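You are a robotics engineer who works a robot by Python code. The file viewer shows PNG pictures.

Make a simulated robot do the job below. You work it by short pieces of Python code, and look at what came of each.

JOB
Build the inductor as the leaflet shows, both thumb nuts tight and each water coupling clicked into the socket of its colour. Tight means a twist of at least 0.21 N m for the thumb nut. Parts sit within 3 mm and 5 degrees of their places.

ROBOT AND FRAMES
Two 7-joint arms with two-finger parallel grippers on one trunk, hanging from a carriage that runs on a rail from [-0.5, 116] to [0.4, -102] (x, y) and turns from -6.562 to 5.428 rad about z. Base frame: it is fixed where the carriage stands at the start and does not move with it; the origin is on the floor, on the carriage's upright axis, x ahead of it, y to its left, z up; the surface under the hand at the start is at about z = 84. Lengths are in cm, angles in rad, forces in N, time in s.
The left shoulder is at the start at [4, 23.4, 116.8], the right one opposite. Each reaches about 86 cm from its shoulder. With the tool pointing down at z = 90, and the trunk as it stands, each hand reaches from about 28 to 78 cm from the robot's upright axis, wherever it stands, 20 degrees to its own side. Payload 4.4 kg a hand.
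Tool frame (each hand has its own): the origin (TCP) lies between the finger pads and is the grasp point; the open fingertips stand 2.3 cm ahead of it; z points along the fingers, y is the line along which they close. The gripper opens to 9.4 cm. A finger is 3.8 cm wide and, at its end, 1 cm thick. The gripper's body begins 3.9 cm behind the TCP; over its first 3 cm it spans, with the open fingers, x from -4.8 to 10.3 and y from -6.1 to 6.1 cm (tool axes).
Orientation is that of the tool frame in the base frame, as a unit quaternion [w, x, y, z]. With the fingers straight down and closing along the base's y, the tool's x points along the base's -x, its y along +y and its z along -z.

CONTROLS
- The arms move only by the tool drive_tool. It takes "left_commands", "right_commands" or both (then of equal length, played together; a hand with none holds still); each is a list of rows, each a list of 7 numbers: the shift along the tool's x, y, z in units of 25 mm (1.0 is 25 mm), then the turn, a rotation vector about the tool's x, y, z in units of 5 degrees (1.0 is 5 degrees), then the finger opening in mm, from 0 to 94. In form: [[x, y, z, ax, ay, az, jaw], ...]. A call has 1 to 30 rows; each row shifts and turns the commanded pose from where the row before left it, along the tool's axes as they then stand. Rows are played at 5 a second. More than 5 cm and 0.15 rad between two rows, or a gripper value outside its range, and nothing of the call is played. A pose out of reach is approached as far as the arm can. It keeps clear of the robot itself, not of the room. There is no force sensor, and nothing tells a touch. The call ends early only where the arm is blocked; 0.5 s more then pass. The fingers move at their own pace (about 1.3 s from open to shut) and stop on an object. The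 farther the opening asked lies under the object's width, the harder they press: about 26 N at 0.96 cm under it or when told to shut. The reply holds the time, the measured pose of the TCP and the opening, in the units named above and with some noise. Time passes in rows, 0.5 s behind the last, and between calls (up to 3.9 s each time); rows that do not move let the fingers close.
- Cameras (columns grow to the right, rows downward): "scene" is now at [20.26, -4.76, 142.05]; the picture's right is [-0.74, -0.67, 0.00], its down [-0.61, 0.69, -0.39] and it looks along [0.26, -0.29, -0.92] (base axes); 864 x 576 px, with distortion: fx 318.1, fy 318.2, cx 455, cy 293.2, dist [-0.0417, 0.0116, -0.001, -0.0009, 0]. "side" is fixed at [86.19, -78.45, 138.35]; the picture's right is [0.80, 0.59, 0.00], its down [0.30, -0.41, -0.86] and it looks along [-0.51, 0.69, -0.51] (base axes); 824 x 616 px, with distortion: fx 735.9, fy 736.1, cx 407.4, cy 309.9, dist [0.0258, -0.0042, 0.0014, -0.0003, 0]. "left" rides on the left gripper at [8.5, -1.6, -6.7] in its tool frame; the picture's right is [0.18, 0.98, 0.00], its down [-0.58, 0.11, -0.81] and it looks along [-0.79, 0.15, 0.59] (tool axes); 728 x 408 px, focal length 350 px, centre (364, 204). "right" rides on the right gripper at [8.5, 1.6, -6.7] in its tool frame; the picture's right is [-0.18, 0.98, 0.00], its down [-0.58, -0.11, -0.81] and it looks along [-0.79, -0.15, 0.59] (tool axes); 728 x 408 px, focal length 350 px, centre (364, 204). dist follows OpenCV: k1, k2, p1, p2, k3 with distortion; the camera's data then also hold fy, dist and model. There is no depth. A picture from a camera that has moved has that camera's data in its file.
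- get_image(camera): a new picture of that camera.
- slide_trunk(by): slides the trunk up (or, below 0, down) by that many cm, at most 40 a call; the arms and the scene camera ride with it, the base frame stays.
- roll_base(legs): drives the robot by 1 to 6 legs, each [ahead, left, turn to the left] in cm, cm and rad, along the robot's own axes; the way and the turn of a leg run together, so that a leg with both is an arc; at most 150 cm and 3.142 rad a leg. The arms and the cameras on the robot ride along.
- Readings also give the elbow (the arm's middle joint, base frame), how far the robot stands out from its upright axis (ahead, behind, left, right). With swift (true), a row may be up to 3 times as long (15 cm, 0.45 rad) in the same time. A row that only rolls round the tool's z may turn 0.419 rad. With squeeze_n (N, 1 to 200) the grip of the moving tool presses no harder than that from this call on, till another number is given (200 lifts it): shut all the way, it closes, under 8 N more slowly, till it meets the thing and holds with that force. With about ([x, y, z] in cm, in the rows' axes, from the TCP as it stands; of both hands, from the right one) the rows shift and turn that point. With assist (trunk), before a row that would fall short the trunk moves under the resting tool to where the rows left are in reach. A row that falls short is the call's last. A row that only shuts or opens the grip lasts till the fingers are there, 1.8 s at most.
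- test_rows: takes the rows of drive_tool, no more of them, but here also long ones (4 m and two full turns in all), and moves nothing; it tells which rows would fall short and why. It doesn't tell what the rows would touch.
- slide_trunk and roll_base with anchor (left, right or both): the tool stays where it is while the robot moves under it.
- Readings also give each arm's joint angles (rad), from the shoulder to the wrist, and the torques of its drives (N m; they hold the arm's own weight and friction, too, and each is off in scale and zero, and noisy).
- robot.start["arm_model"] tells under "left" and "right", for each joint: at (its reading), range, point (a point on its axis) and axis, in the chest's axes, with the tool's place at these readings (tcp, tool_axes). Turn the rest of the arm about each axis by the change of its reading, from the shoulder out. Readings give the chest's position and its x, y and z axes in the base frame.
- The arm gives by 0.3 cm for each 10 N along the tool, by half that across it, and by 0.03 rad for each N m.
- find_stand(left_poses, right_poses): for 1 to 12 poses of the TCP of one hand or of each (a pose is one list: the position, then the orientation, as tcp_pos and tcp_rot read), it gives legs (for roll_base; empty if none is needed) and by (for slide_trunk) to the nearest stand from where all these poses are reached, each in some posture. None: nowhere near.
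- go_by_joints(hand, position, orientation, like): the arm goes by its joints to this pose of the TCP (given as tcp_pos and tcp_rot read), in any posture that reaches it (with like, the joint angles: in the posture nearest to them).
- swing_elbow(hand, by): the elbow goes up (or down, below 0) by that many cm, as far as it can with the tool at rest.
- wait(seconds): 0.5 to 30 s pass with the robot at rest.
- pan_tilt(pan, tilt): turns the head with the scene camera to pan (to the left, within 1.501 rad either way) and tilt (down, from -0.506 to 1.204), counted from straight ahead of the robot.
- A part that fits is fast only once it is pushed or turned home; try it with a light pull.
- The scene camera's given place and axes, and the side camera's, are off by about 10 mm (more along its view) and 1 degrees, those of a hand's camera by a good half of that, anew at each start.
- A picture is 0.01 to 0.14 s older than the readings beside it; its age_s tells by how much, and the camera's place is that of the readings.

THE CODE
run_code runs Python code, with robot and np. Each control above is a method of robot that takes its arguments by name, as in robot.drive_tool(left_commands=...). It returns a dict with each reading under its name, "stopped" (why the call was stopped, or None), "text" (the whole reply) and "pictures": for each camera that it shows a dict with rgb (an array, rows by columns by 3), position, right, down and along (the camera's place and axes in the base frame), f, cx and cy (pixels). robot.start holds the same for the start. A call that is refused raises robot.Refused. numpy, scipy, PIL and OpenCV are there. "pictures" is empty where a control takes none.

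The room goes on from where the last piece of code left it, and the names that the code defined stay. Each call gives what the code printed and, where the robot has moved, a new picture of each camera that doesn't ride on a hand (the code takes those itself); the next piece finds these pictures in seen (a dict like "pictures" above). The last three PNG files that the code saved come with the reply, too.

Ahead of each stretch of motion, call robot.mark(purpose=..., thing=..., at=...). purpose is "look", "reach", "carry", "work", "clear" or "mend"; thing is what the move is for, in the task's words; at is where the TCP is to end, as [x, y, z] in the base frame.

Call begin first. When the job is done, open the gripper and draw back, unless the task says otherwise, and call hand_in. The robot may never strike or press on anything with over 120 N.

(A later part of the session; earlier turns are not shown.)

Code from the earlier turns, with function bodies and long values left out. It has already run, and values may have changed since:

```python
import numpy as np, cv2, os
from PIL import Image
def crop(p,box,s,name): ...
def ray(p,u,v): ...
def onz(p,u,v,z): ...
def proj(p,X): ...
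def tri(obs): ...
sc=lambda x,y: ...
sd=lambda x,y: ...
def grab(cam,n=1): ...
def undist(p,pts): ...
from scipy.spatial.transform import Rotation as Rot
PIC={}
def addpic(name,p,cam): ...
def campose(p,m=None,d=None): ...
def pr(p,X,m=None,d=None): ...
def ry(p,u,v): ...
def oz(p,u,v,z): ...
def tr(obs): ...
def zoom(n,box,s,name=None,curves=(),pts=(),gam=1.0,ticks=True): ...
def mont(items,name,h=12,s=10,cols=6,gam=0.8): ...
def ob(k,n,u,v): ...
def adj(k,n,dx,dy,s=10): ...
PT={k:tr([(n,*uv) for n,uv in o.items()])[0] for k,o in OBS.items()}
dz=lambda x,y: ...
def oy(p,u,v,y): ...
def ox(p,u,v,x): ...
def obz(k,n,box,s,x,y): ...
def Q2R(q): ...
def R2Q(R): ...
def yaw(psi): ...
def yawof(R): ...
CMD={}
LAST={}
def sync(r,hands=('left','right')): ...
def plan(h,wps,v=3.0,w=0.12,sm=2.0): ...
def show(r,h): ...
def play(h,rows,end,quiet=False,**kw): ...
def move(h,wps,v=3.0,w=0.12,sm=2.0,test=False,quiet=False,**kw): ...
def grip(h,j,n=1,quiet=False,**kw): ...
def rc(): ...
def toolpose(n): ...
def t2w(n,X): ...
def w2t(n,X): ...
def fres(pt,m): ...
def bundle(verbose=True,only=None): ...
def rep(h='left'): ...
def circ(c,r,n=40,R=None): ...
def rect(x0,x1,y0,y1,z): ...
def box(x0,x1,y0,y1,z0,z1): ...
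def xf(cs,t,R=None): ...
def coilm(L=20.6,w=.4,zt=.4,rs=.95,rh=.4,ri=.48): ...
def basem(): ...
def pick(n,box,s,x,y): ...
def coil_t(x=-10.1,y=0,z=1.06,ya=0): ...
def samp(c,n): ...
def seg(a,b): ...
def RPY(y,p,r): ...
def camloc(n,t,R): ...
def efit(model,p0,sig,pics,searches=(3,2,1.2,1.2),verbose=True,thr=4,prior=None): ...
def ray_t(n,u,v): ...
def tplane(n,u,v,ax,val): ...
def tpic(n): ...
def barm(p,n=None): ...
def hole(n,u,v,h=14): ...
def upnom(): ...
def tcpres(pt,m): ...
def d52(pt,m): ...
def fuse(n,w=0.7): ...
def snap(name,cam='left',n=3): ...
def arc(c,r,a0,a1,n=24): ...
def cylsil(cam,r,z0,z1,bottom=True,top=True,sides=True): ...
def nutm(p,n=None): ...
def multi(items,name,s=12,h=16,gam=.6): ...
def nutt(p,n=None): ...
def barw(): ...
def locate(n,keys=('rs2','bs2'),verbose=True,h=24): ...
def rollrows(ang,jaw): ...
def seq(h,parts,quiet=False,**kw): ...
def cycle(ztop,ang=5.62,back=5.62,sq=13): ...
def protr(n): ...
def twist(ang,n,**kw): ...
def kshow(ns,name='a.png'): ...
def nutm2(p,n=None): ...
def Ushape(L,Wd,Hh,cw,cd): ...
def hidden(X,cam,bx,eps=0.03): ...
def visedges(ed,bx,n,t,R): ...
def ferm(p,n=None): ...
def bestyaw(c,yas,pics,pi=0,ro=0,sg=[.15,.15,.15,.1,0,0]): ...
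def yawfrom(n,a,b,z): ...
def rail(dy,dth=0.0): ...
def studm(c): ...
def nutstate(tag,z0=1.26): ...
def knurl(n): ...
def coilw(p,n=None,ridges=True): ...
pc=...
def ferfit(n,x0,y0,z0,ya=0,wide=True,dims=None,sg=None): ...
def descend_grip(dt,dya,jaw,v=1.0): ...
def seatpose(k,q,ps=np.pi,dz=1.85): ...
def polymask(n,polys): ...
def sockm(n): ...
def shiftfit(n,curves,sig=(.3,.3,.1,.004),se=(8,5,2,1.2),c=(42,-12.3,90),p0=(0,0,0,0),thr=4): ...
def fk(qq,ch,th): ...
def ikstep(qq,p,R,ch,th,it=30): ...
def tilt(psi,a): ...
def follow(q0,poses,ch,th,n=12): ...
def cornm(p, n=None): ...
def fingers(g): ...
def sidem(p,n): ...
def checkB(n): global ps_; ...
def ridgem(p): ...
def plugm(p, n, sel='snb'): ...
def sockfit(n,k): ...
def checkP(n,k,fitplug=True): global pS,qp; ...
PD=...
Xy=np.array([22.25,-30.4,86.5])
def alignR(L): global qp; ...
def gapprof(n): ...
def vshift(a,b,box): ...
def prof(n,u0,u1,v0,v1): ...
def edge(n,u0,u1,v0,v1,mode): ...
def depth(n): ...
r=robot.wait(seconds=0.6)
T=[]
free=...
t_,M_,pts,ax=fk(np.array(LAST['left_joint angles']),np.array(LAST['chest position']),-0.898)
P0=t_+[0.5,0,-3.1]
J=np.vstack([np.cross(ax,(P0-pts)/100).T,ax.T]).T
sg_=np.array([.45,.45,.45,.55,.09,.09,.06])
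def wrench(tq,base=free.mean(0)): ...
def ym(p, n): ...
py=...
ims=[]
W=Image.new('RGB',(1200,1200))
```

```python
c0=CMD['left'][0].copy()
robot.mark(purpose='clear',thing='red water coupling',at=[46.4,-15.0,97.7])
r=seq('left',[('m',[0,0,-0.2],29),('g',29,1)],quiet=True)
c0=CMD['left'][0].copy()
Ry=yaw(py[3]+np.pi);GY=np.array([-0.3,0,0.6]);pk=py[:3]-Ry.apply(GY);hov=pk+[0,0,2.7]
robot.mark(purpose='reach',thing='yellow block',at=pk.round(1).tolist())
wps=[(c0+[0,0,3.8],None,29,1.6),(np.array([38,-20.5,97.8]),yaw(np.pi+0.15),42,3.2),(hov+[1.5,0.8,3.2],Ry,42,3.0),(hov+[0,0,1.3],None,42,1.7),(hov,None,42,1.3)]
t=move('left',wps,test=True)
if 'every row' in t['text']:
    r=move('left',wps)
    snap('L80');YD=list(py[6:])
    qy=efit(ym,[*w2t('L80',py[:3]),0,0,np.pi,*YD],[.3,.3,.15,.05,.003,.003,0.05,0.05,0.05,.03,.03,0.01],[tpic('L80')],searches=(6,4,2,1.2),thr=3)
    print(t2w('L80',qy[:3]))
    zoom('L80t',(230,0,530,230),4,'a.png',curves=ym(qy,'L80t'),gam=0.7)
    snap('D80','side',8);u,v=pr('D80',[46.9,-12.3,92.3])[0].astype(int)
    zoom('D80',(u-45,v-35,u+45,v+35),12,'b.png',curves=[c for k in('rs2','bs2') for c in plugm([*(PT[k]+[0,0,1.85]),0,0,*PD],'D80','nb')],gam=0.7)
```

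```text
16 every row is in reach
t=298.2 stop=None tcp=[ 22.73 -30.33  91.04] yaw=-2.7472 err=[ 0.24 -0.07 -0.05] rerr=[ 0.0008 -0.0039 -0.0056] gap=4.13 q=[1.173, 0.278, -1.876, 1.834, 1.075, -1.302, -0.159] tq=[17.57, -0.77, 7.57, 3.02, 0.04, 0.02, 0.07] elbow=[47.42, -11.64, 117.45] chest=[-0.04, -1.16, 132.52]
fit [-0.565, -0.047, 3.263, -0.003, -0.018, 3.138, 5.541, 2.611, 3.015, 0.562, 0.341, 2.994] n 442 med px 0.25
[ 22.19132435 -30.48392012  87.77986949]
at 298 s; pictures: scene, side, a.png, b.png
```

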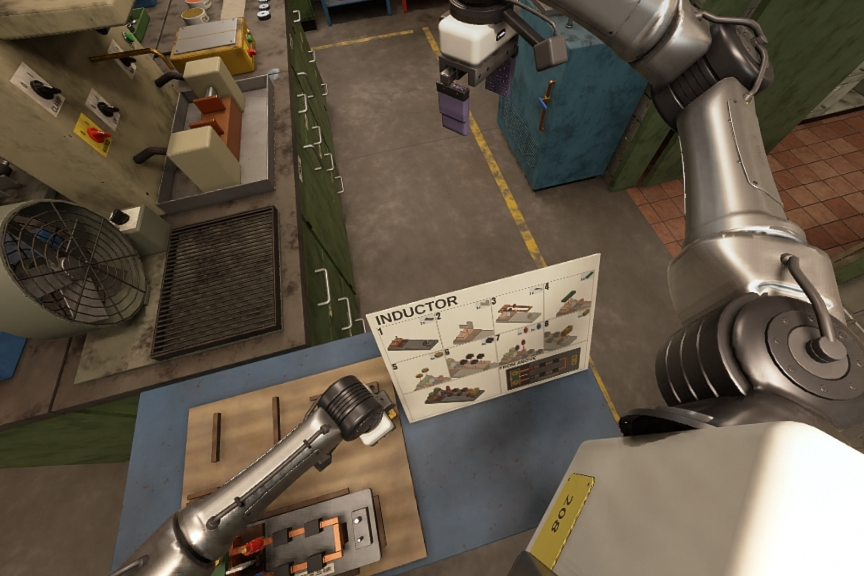

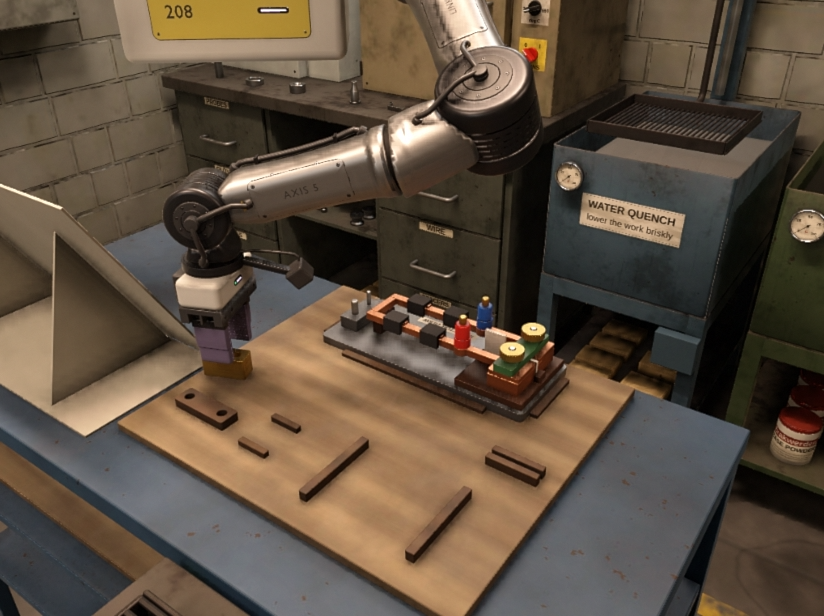

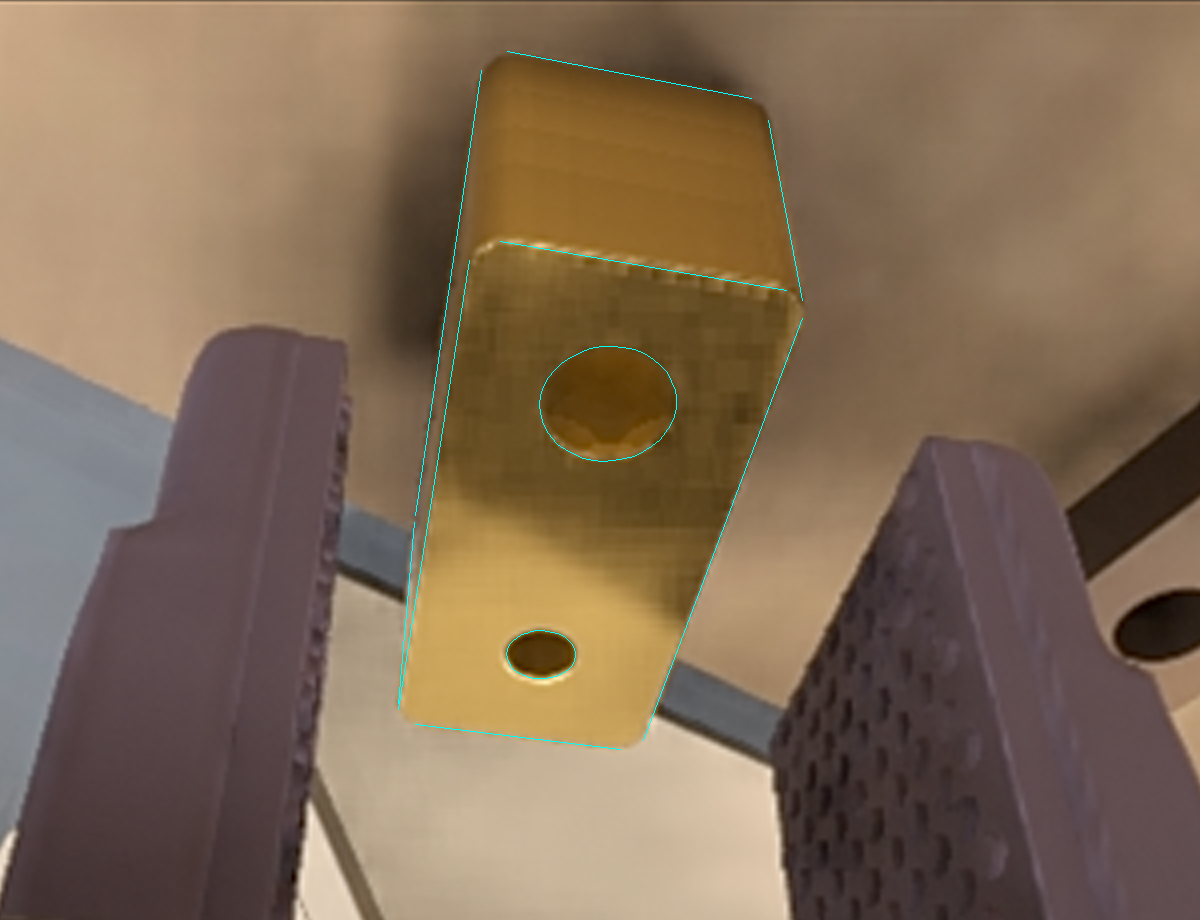

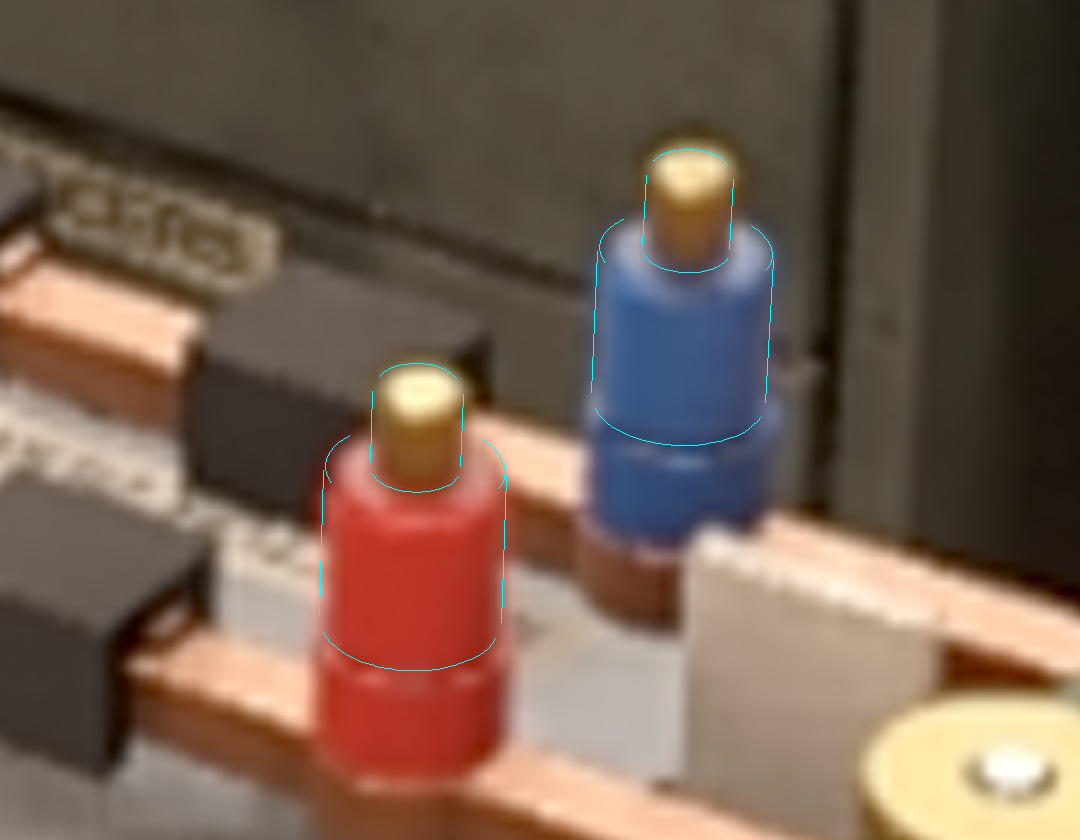

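```python
r=descend_grip([qy[0]+0.35,qy[1],qy[2]-0.6],qy[3],36)
snap('L81');t=tpic('L81')
mk=np.ones((408,728),np.uint8);cv2.fillPoly(mk,[np.array([(280,78),(352,88),(351,260),(260,260)],np.int32)],0);MKY=mk>0;PIC[t]['mask']=MKY
qy1=efit(ym,[-0.35,0,0.6,0,0,np.pi,5.54,2.61,2.75,.54,.36,3.0],[.3,.1,.2,.01,.005,.003,0.1,0.03,0.3,.04,.04,0.005],[t],searches=(6,4,2,1.2),thr=3)
print(t2w('L81',qy1[:3]))
zoom('L81t',(290,20,490,260),4.5,'a.png',curves=ym(qy1,t),gam=0.7)
```

```text
t=300.5 stop=None tcp=[ 22.4  -30.26  88.4 ] yaw=-2.7366 err=[ 0.12  0.05 -0.03] rerr=[ 0.0047 -0.0031  0.0018] gap=2.57 q=[1.129, 0.26, -1.895, 1.775, 1.038, -1.271, -0.166] tq=[17.18, -1.74, 7.08, 3.53, 0.08, -0.03, -0.04] elbow=[46.65, -11.64, 115.95] chest=[-0.05, -1.17, 132.52]
fit [-0.387, 0.045, 0.539, 0.008, -0.019, 3.147, 5.556, 2.636, 2.995, 0.561, 0.342, 3.0] n 335 med px 0.2
[ 22.05064129 -30.46073967  87.85850796]
at 301 s; pictures: scene, side, a.png
```

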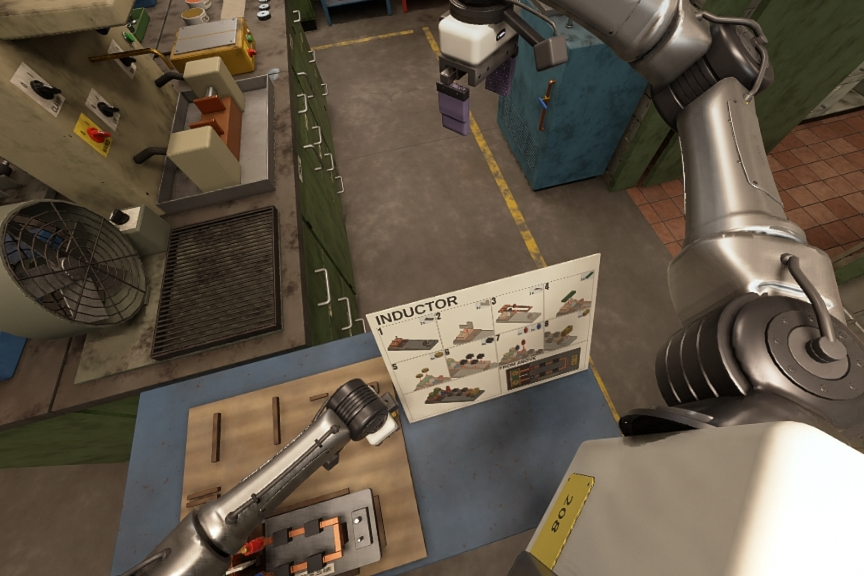

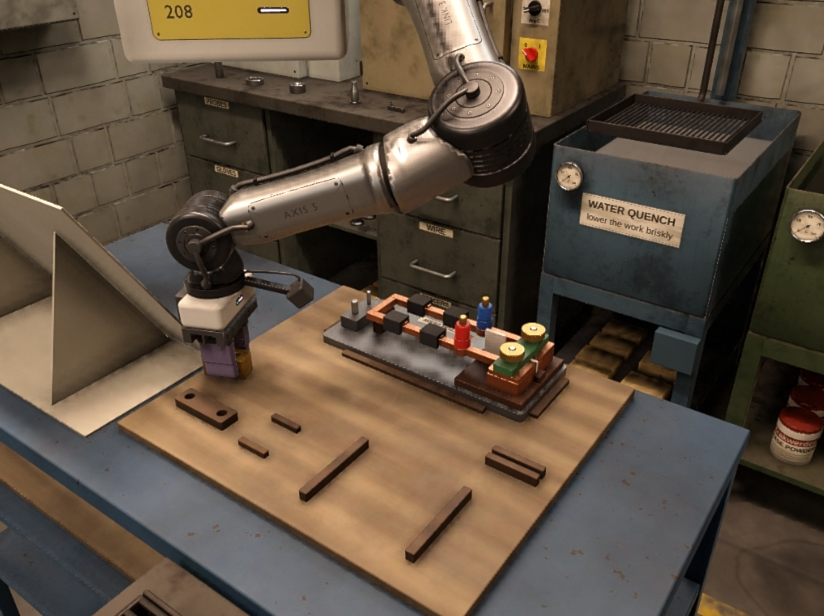

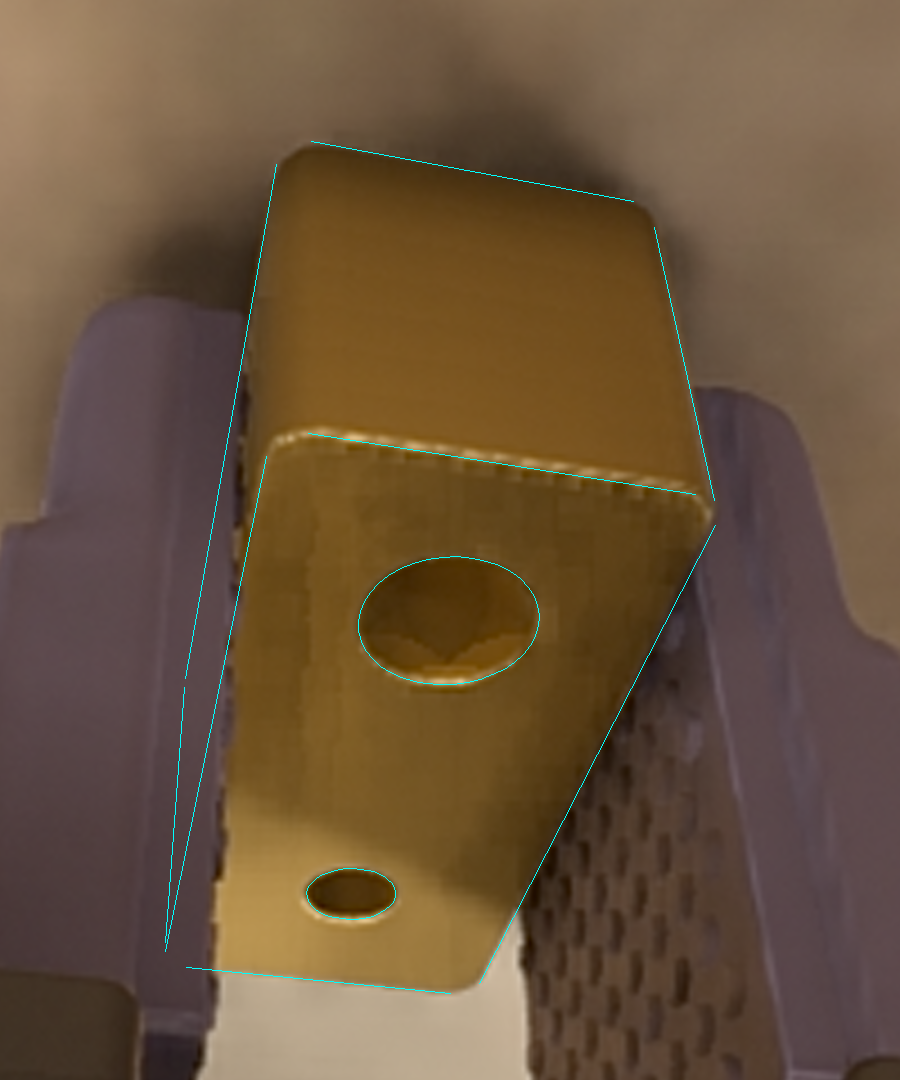

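```python
qy2=efit(ym,[-0.35,0.02,0.6,0,0,np.pi,5.54,2.61,2.75,.54,.36,3.0],[.3,.05,.2,.003,0,0,0.1,0.03,0.3,.04,.04,0.005],['L81t'],searches=(6,4,2,1.2),thr=3)
qy=np.array(qy2);qy[:3]=(qy1[:3]+qy2[:3])/2
PM=(PT['pinbig']+PT['pinsm'])/2;d_=PT['pinbig']-PT['pinsm'];ang=np.arctan2(d_[1],d_[0]);print(PM,ang,np.linalg.norm(d_))
Rp=yaw(ang+np.pi-0.003)
tp=np.array([PM[0],PM[1],90.05+2.1+2.8])-Rp.apply(qy[:3]);OFF=np.array([0.1,0.0,-0.03])
c0=CMD['left'][0].copy()
robot.mark(purpose='carry',thing='yellow block onto its two pins',at=[round(tp[0],1),round(tp[1],1),91.35])
wps=[(c0+[0.1,0.1,2.2],None,None,1.4),(np.array([25.0,-24.5,94.6]),yaw(-3.35),None,2.6),(tp+[-0.5,-1.5,1.2]-OFF,Rp,None,2.6),(tp-OFF,None,None,1.0)]
t=move('left',wps,w=0.14,test=True)
if 'every row' in t['text']:
    r=move('left',wps,w=0.14)
    snap('L82');snap('D82','side',8);snap('S82','scene',4)
    pins=lambda:[circ(PT['pinbig'],.475),circ(PT['pinsm'],.3),circ(PT['pinbig']-[0,0,2],.475),circ(PT['pinsm']-[0,0,2],.3)]
    zoom('L82',(150,0,560,270),3,'a.png',curves=pins()+coilw(pc)+[t2w('L82',c) for c in ym(qy,tpic('L82'))],gam=0.7)
    u,v=pr('D82',[*PM[:2],91.5])[0].astype(int)
    zoom('D82',(u-45,v-45,u+45,v+45),11,'b.png',curves=pins()+ym([*t2w('L82',qy[:3]),ang,0,0,*qy[6:]],'D82'),gam=0.7)
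```

```text
fit [-0.212, -0.005, 0.387, -0.0, 0.0, 3.142, 5.539, 2.575, 2.811, 0.548, 0.339, 3.001] n 326 med px 0.22
[ 29.38383532 -12.43074318  89.97431449] -1.5612523061301016 3.0104489309720353
20 every row is in reach
t=304.9 stop=None tcp=[ 29.37 -12.75  95.42] yaw=1.5793 err=[ 0.06 -0.02 -0.02] rerr=[-0.     -0.      0.0019] gap=2.57 q=[1.405, 0.67, -2.218, 2.381, 0.897, -1.19, -1.913] tq=[15.56, 0.35, 5.83, 4.74, 0.05, -0.03, 0.04] elbow=[56.43, -0.15, 125.72] chest=[-0.06, -1.17, 132.52]
at 305 s; pictures: scene, side, a.png, b.png
```

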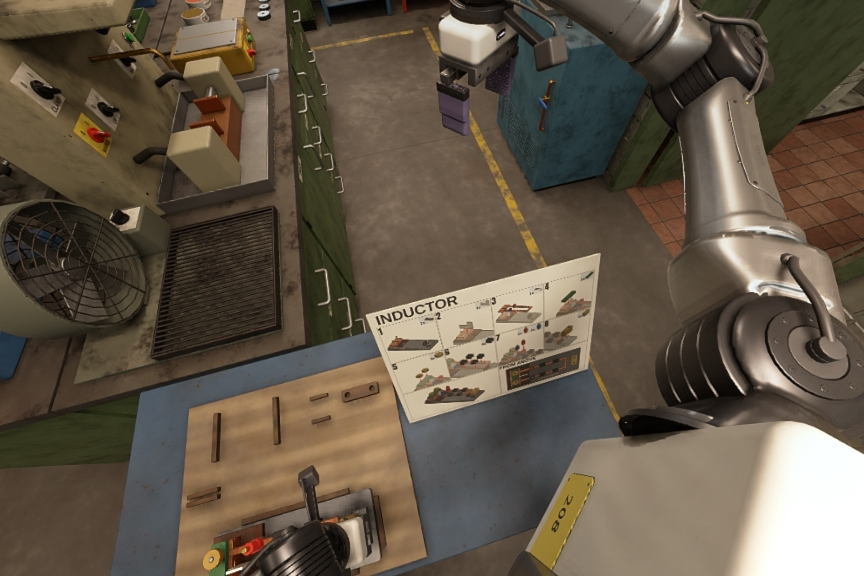

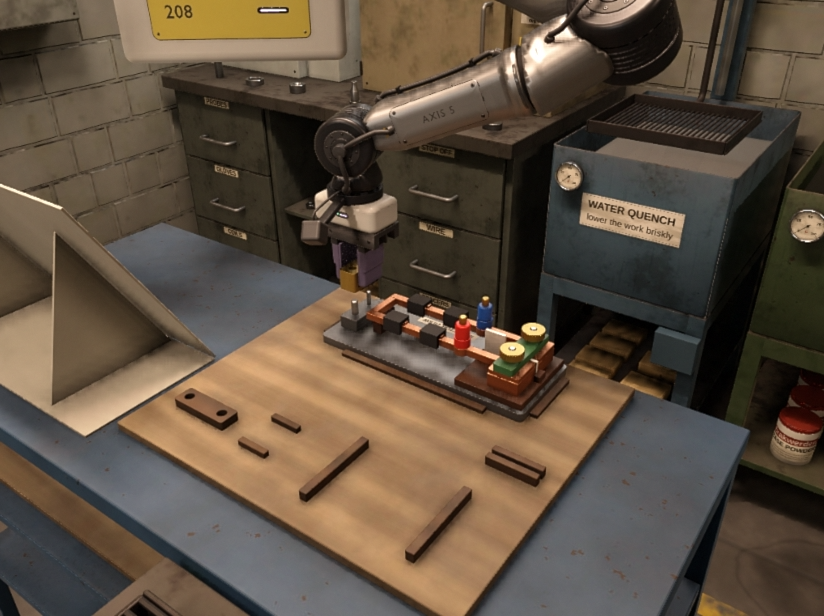

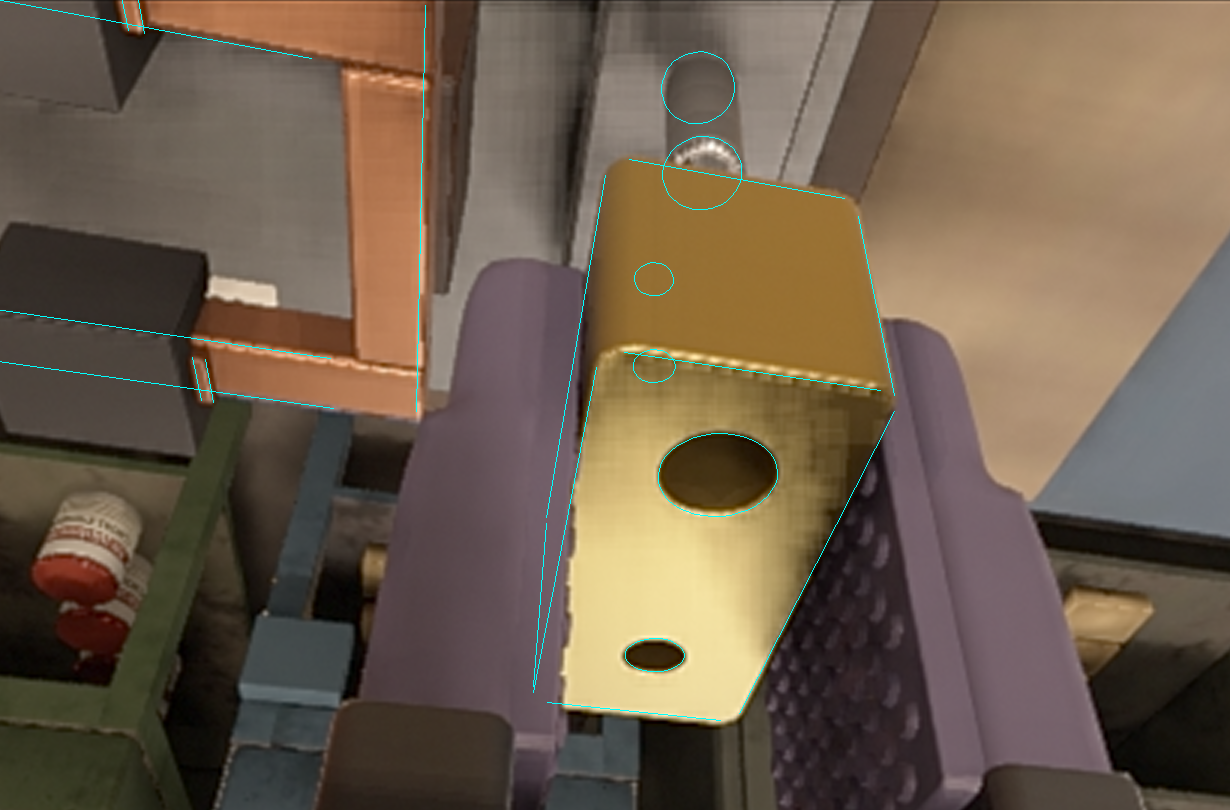

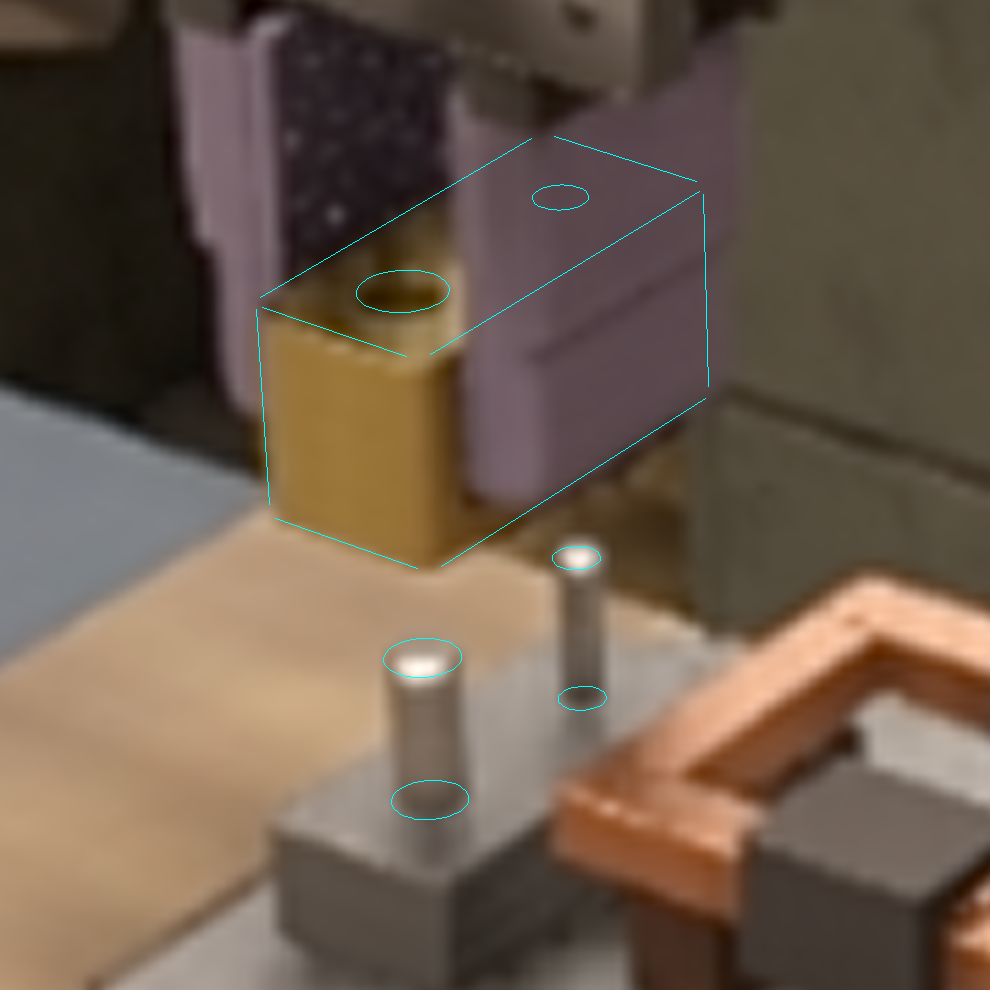

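```python
def pinm(n,which=('pinbig','pinsm')):
    cam=campose(PIC[n])[1];cs=[]
    for k,rr in(('pinbig',.47),('pinsm',.3)):
        if k in which:cs+=xf(cylsil(cam-PT[k],rr,-1.9,-0.3,top=False,bottom=False),PT[k])
    return cs
cam=campose(PIC['L82'])[1];a=np.arctan2(*(cam-PT['pinbig'])[1::-1])
Rc_=RPY(pc[3],pc[4],0);L_=pc[12]
cs=pinm('L82',('pinbig',))+[arc(PT['pinbig']-[0,0,1.97],.47,a-1.3,a+1.3)]+xf([seg((-L_,-2.8,0),(-L_,2.8,0)),seg((-L_+1.2,-2.6+.5,0),(-L_+2.4,-2.6+.5,0)),seg((-L_+.2,3.1,0),(-L_+2.4,3.1,0)),seg((-L_+1.2,2.1,0),(-L_+2.4,2.1,0))],pc[:3],Rc_)
p82,cv=shiftfit('L82',cs,sig=(.2,.2,.08,.003),se=(3,2,1.2),c=PM,thr=2)
pDs,cvD=shiftfit('D82',pinm('D82'),sig=(.1,.1,0,0),se=(2,1.2),c=PM,thr=2)
mk=np.ones((616,824),np.uint8);cv2.fillPoly(mk,[np.int32(np.array([(455,0),(990,0),(990,400),(700,420),(560,505),(462,500)])/11+[u-45,v-45]),np.int32(np.array([(150,0),(460,0),(450,200),(255,300),(240,420),(150,420)])/11+[u-45,v-45])],0);PIC['D82']['mask']=mk>0;PIC['L82']['mask']=MKY
def yj(p,n):
    q_=np.array(p,float).copy();q_[:3]+=p82[:3] if n=='L82' else pDs[:3];return ym(q_,n)
pj=efit(yj,[*(t2w('L82',qy[:3])-p82[:3]),ang,0,0,5.54,2.6,2.8,.55,.34,3.0],[.2,.2,.2,.005,.01,.003,.1,.03,.1,.03,.03,.005],['L82','D82'],searches=(3,2,1.2),thr=3)
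print('top rel pins',(pj[:3]-PM).round(3),'yaw',pj[3]-ang,'in tool',w2t('L82',pj[:3]+p82[:3]))
Rj=RPY(*pj[3:6]);print('bottom holes',(pj[:3]+Rj.apply([1.5,0,-pj[8]])-PT['pinbig']).round(3),(pj[:3]+Rj.apply([-1.5,0,-pj[8]])-PT['pinsm']).round(3))
zoom('L82',(200,0,500,260),4,'a.png',curves=cv+yj(pj,'L82'),gam=0.7)
zoom('D82',(u-45,v-45,u+45,v+45),11,'b.png',curves=cvD+yj(pj,'D82'),gam=0.7)
```

```text
fit [-0.038, -0.035, -0.003, 0.004] n 164 med px 0.27
fit [0.018, 0.015, 0.0, 0.0] n 25 med px 0.18
fit [29.429, -12.408, 94.953, -1.564, 0.01, 0.003, 5.571, 2.599, 2.898, 0.546, 0.357, 3.045] n 384 med px 0.2
top rel pins [0.045 0.023 4.979] yaw -0.0027290036613998314 in tool [-0.31015373  0.01692671  0.4669738 ]
bottom holes [0.049 0.056 2.069] [0.057 0.045 2.094]
at 305 s; pictures: a.png, b.png
```

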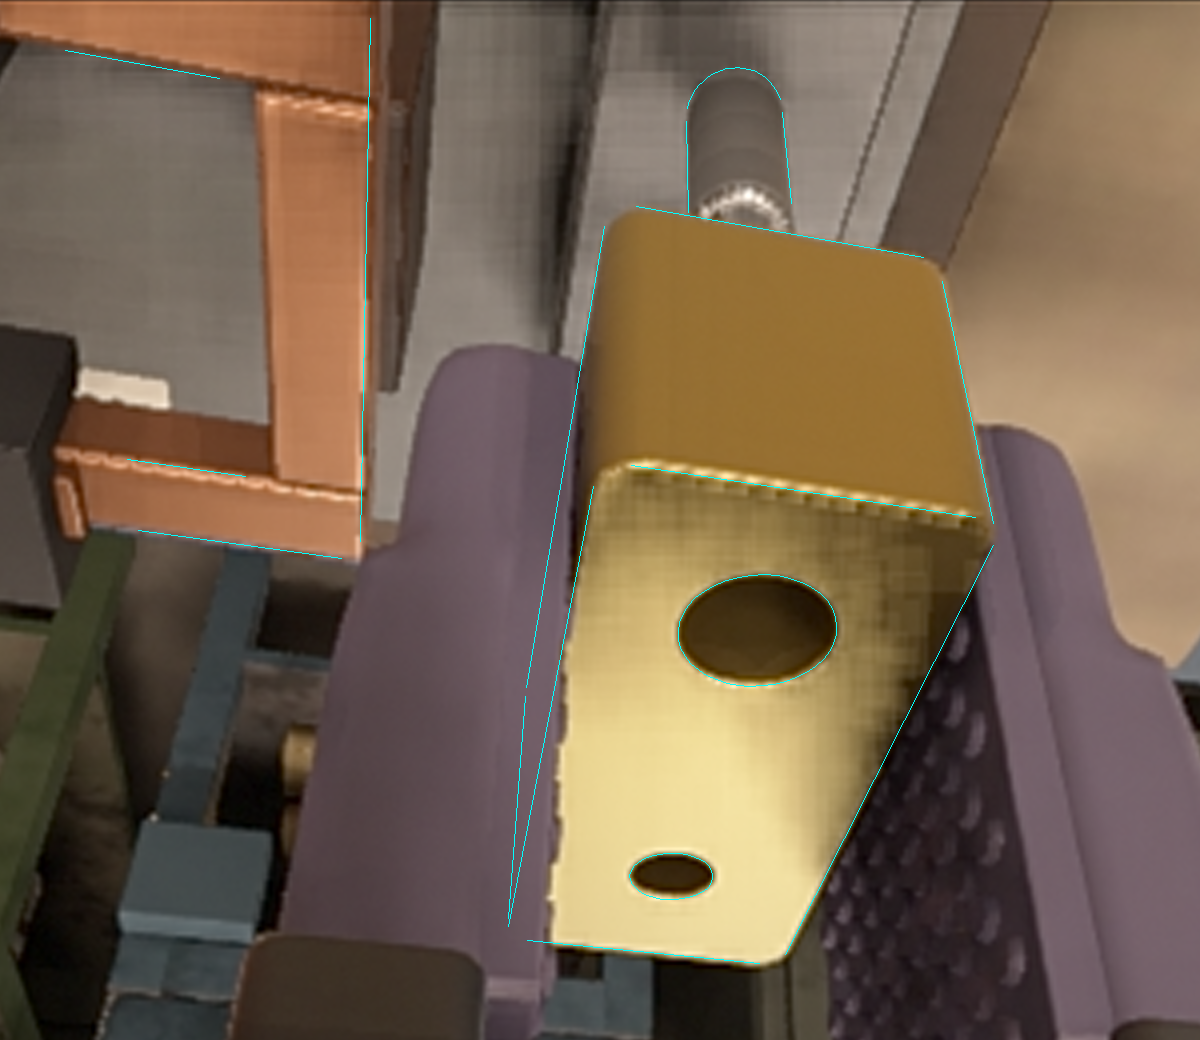

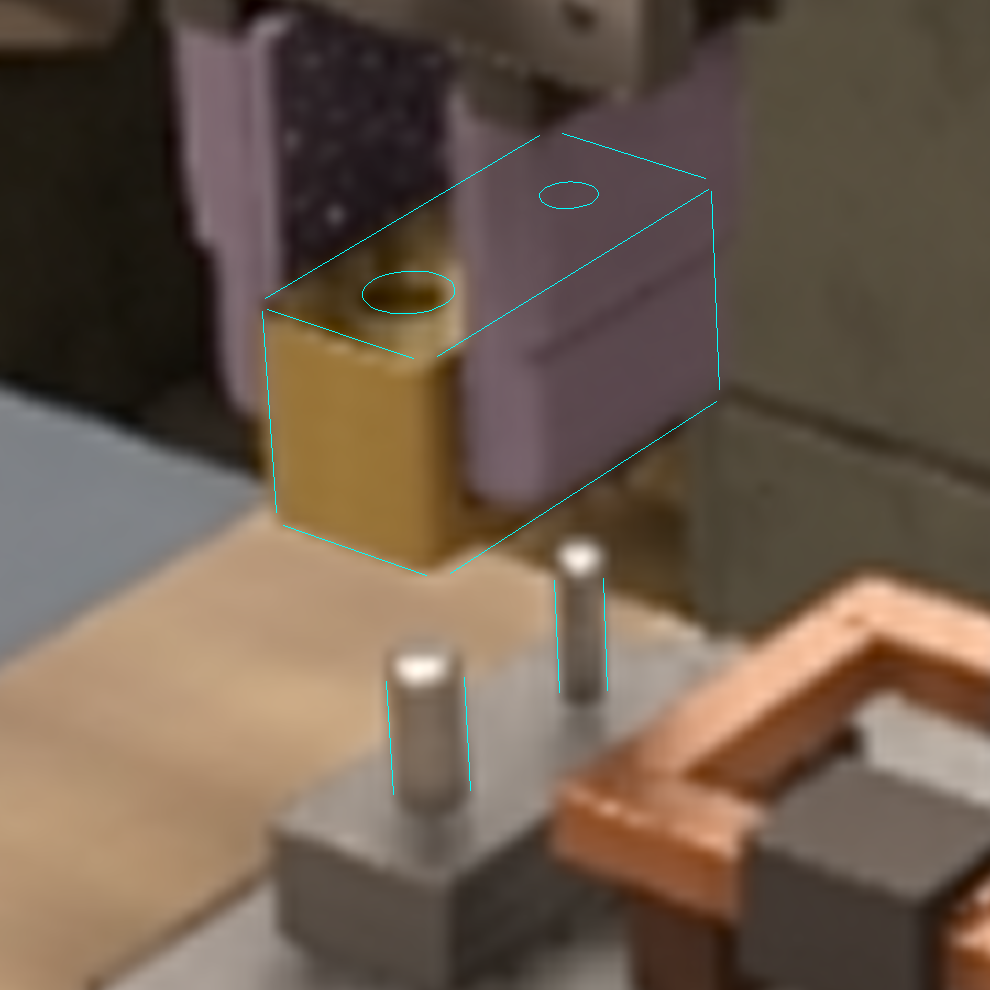

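```python
c0=CMD['left'][0].copy()
r=move('left',[(c0+[-0.045,-0.01,-1.6],Rp*Rot.from_euler('z',-0.002),None,0.8),(c0+[-0.045,-0.01,-2.65],None,None,0.35)],sm=1.2)
snap('L83');snap('D83','side',8);t=tpic('L83');PIC[t]['mask']=MKY
print('block shift in hand',vshift('L82','L83',(362,135,420,225)))
PIC['D83']['mask']=np.roll(PIC['D82']['mask'],17,0)
pj2=efit(ym,[*(pj[:3]+[-.045,-.01,-2.65]),ang,0,0,*pj[6:]],[.02,.1,.3,0,0,0,0,0,0,0,0,0],['D83'],searches=(3,2,1.2),thr=3);print(pj2[:3]-PM)
zoom('D83',(u-45,v-45,u+45,v+45),11,'b.png',curves=cvD+ym(pj2,'D83'),gam=0.7)
zoom('L83',(200,0,500,260),4,'a.png',gam=0.7)
```

```text
t=306.5 stop=None tcp=[ 29.35 -12.74  92.81] yaw=1.5793 err=[ 0.09 -0.    0.02] rerr=[ 0.     -0.0028 -0.0001] gap=2.57 q=[1.351, 0.653, -2.236, 2.325, 0.845, -1.166, -1.911] tq=[14.11, 1.7, 5.4, 5.13, -0.07, 0.05, -0.07] elbow=[55.84, -0.2, 123.82] chest=[-0.04, -1.16, 132.52]
block shift in hand [-0.08 -0.06]
fit [29.38, -12.435, 92.399, -1.561, 0.0, 0.0, 5.571, 2.599, 2.898, 0.546, 0.357, 3.045] n 56 med px 0.27
[-0.00355819 -0.00441199  2.42514877]
at 307 s; pictures: scene, side, b.png, a.png
```

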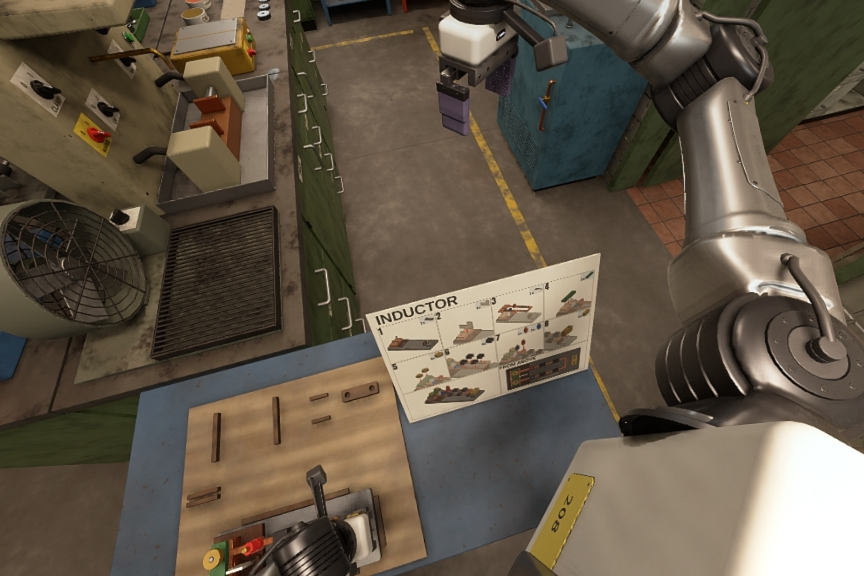

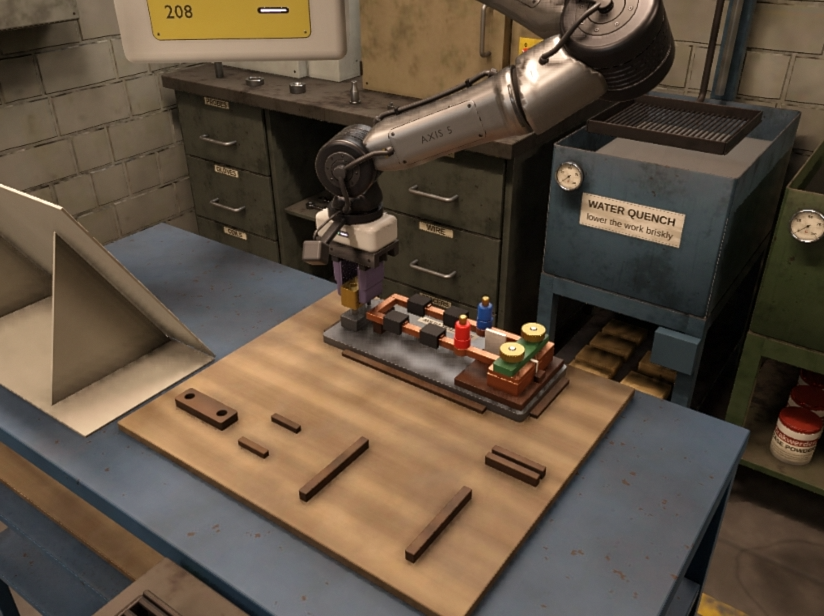

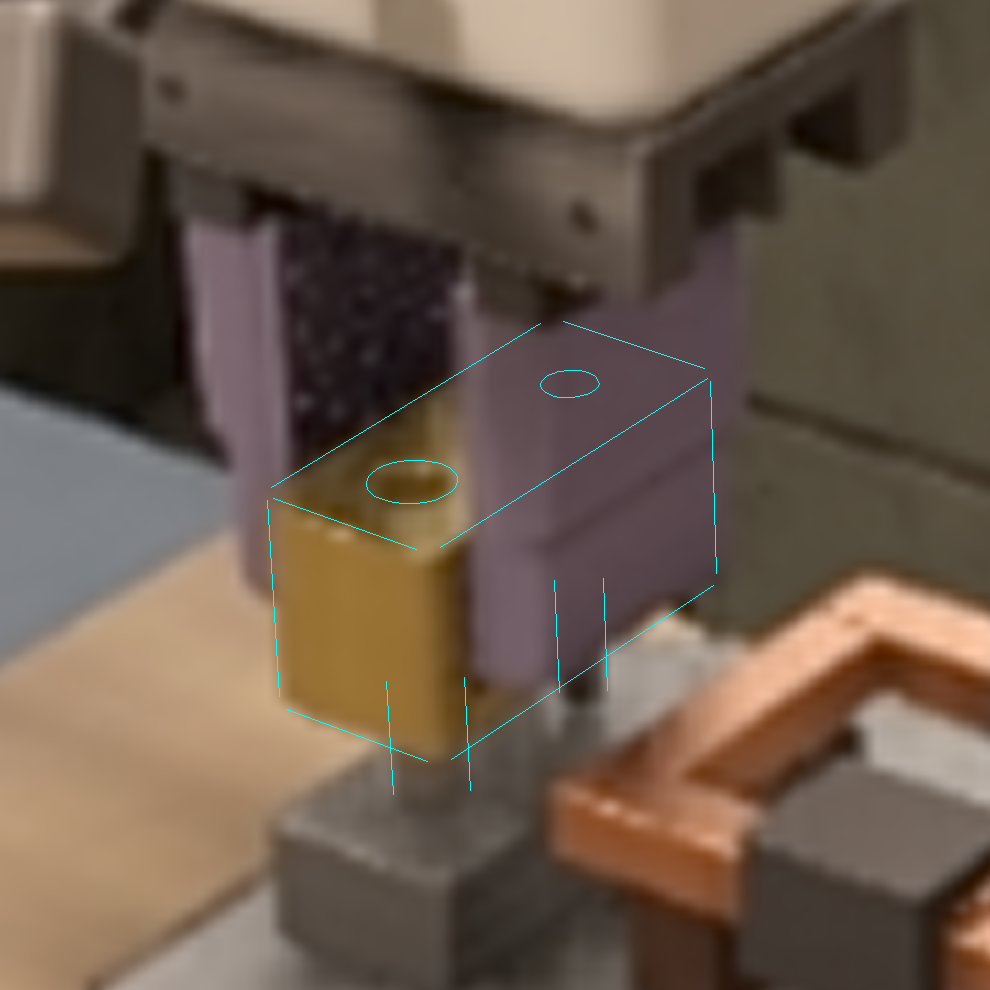

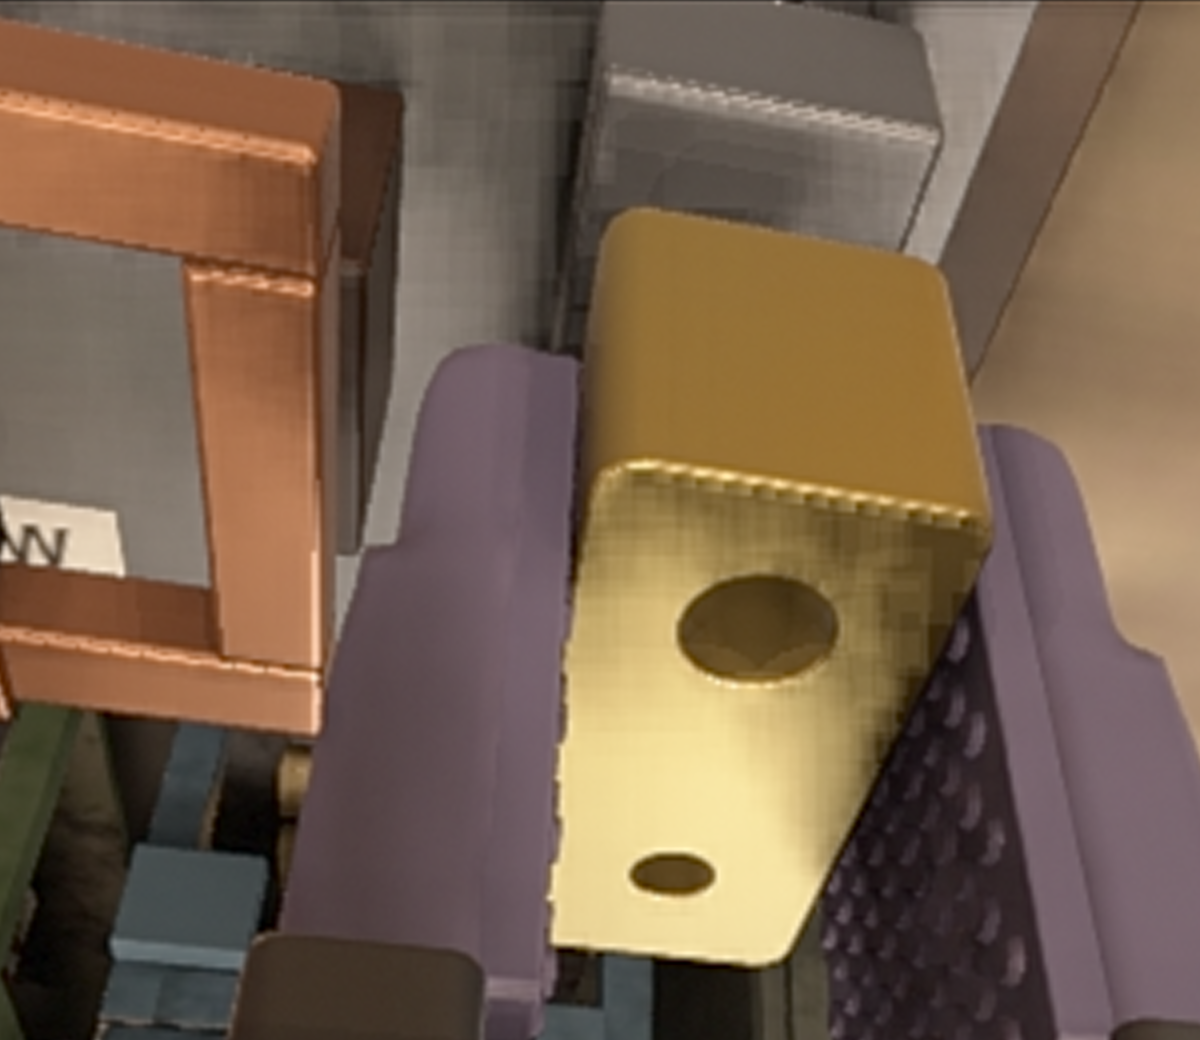

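```python
c0=CMD['left'][0].copy()
r=move('left',[(c0+[0,0,-1.9],None,None,0.4)],sm=1.2)
snap('L84');snap('D84','side',8)
print('block shift in hand',vshift('L82','L84',(362,135,420,225)))
PIC['D84']['mask']=np.roll(PIC['D82']['mask'],27,0)
pj2=efit(ym,[*PM[:2],90.8,ang,0,0,*pj[6:8],2.8,*pj[9:]],[.02,.1,.3,0,0,0,0,0,0,0,0,0],['D84'],searches=(3,2,1.2),thr=3);print(pj2[:3]-PM)
zoom('D84',(u-35,v-25,u+35,v+45),14,'b.png',gam=0.6)
zoom('L84',(250,0,500,220),4.5,'a.png',gam=0.7)
```

```text
t=307.8 stop=None tcp=[ 29.4  -12.61  91.27] yaw=1.5793 err=[0.14 0.13 0.38] rerr=[-0.0042 -0.0014 -0.0001] gap=2.57 q=[1.262, 0.675, -2.18, 2.286, 0.806, -1.189, -1.957] tq=[12.26, 0.42, 2.83, 1.33, 0.02, -0.11, -0.16] elbow=[55.32, 0.9, 121.7] chest=[0.01, -1.24, 132.85]
block shift in hand [-0.1  -0.02]
fit [29.385, -12.393, 90.795, -1.561, 0.0, 0.0, 5.571, 2.599, 2.8, 0.546, 0.357, 3.045] n 57 med px 0.23
[0.00161836 0.03758494 0.82073527]
at 308 s; pictures: scene, side, b.png, a.png
```

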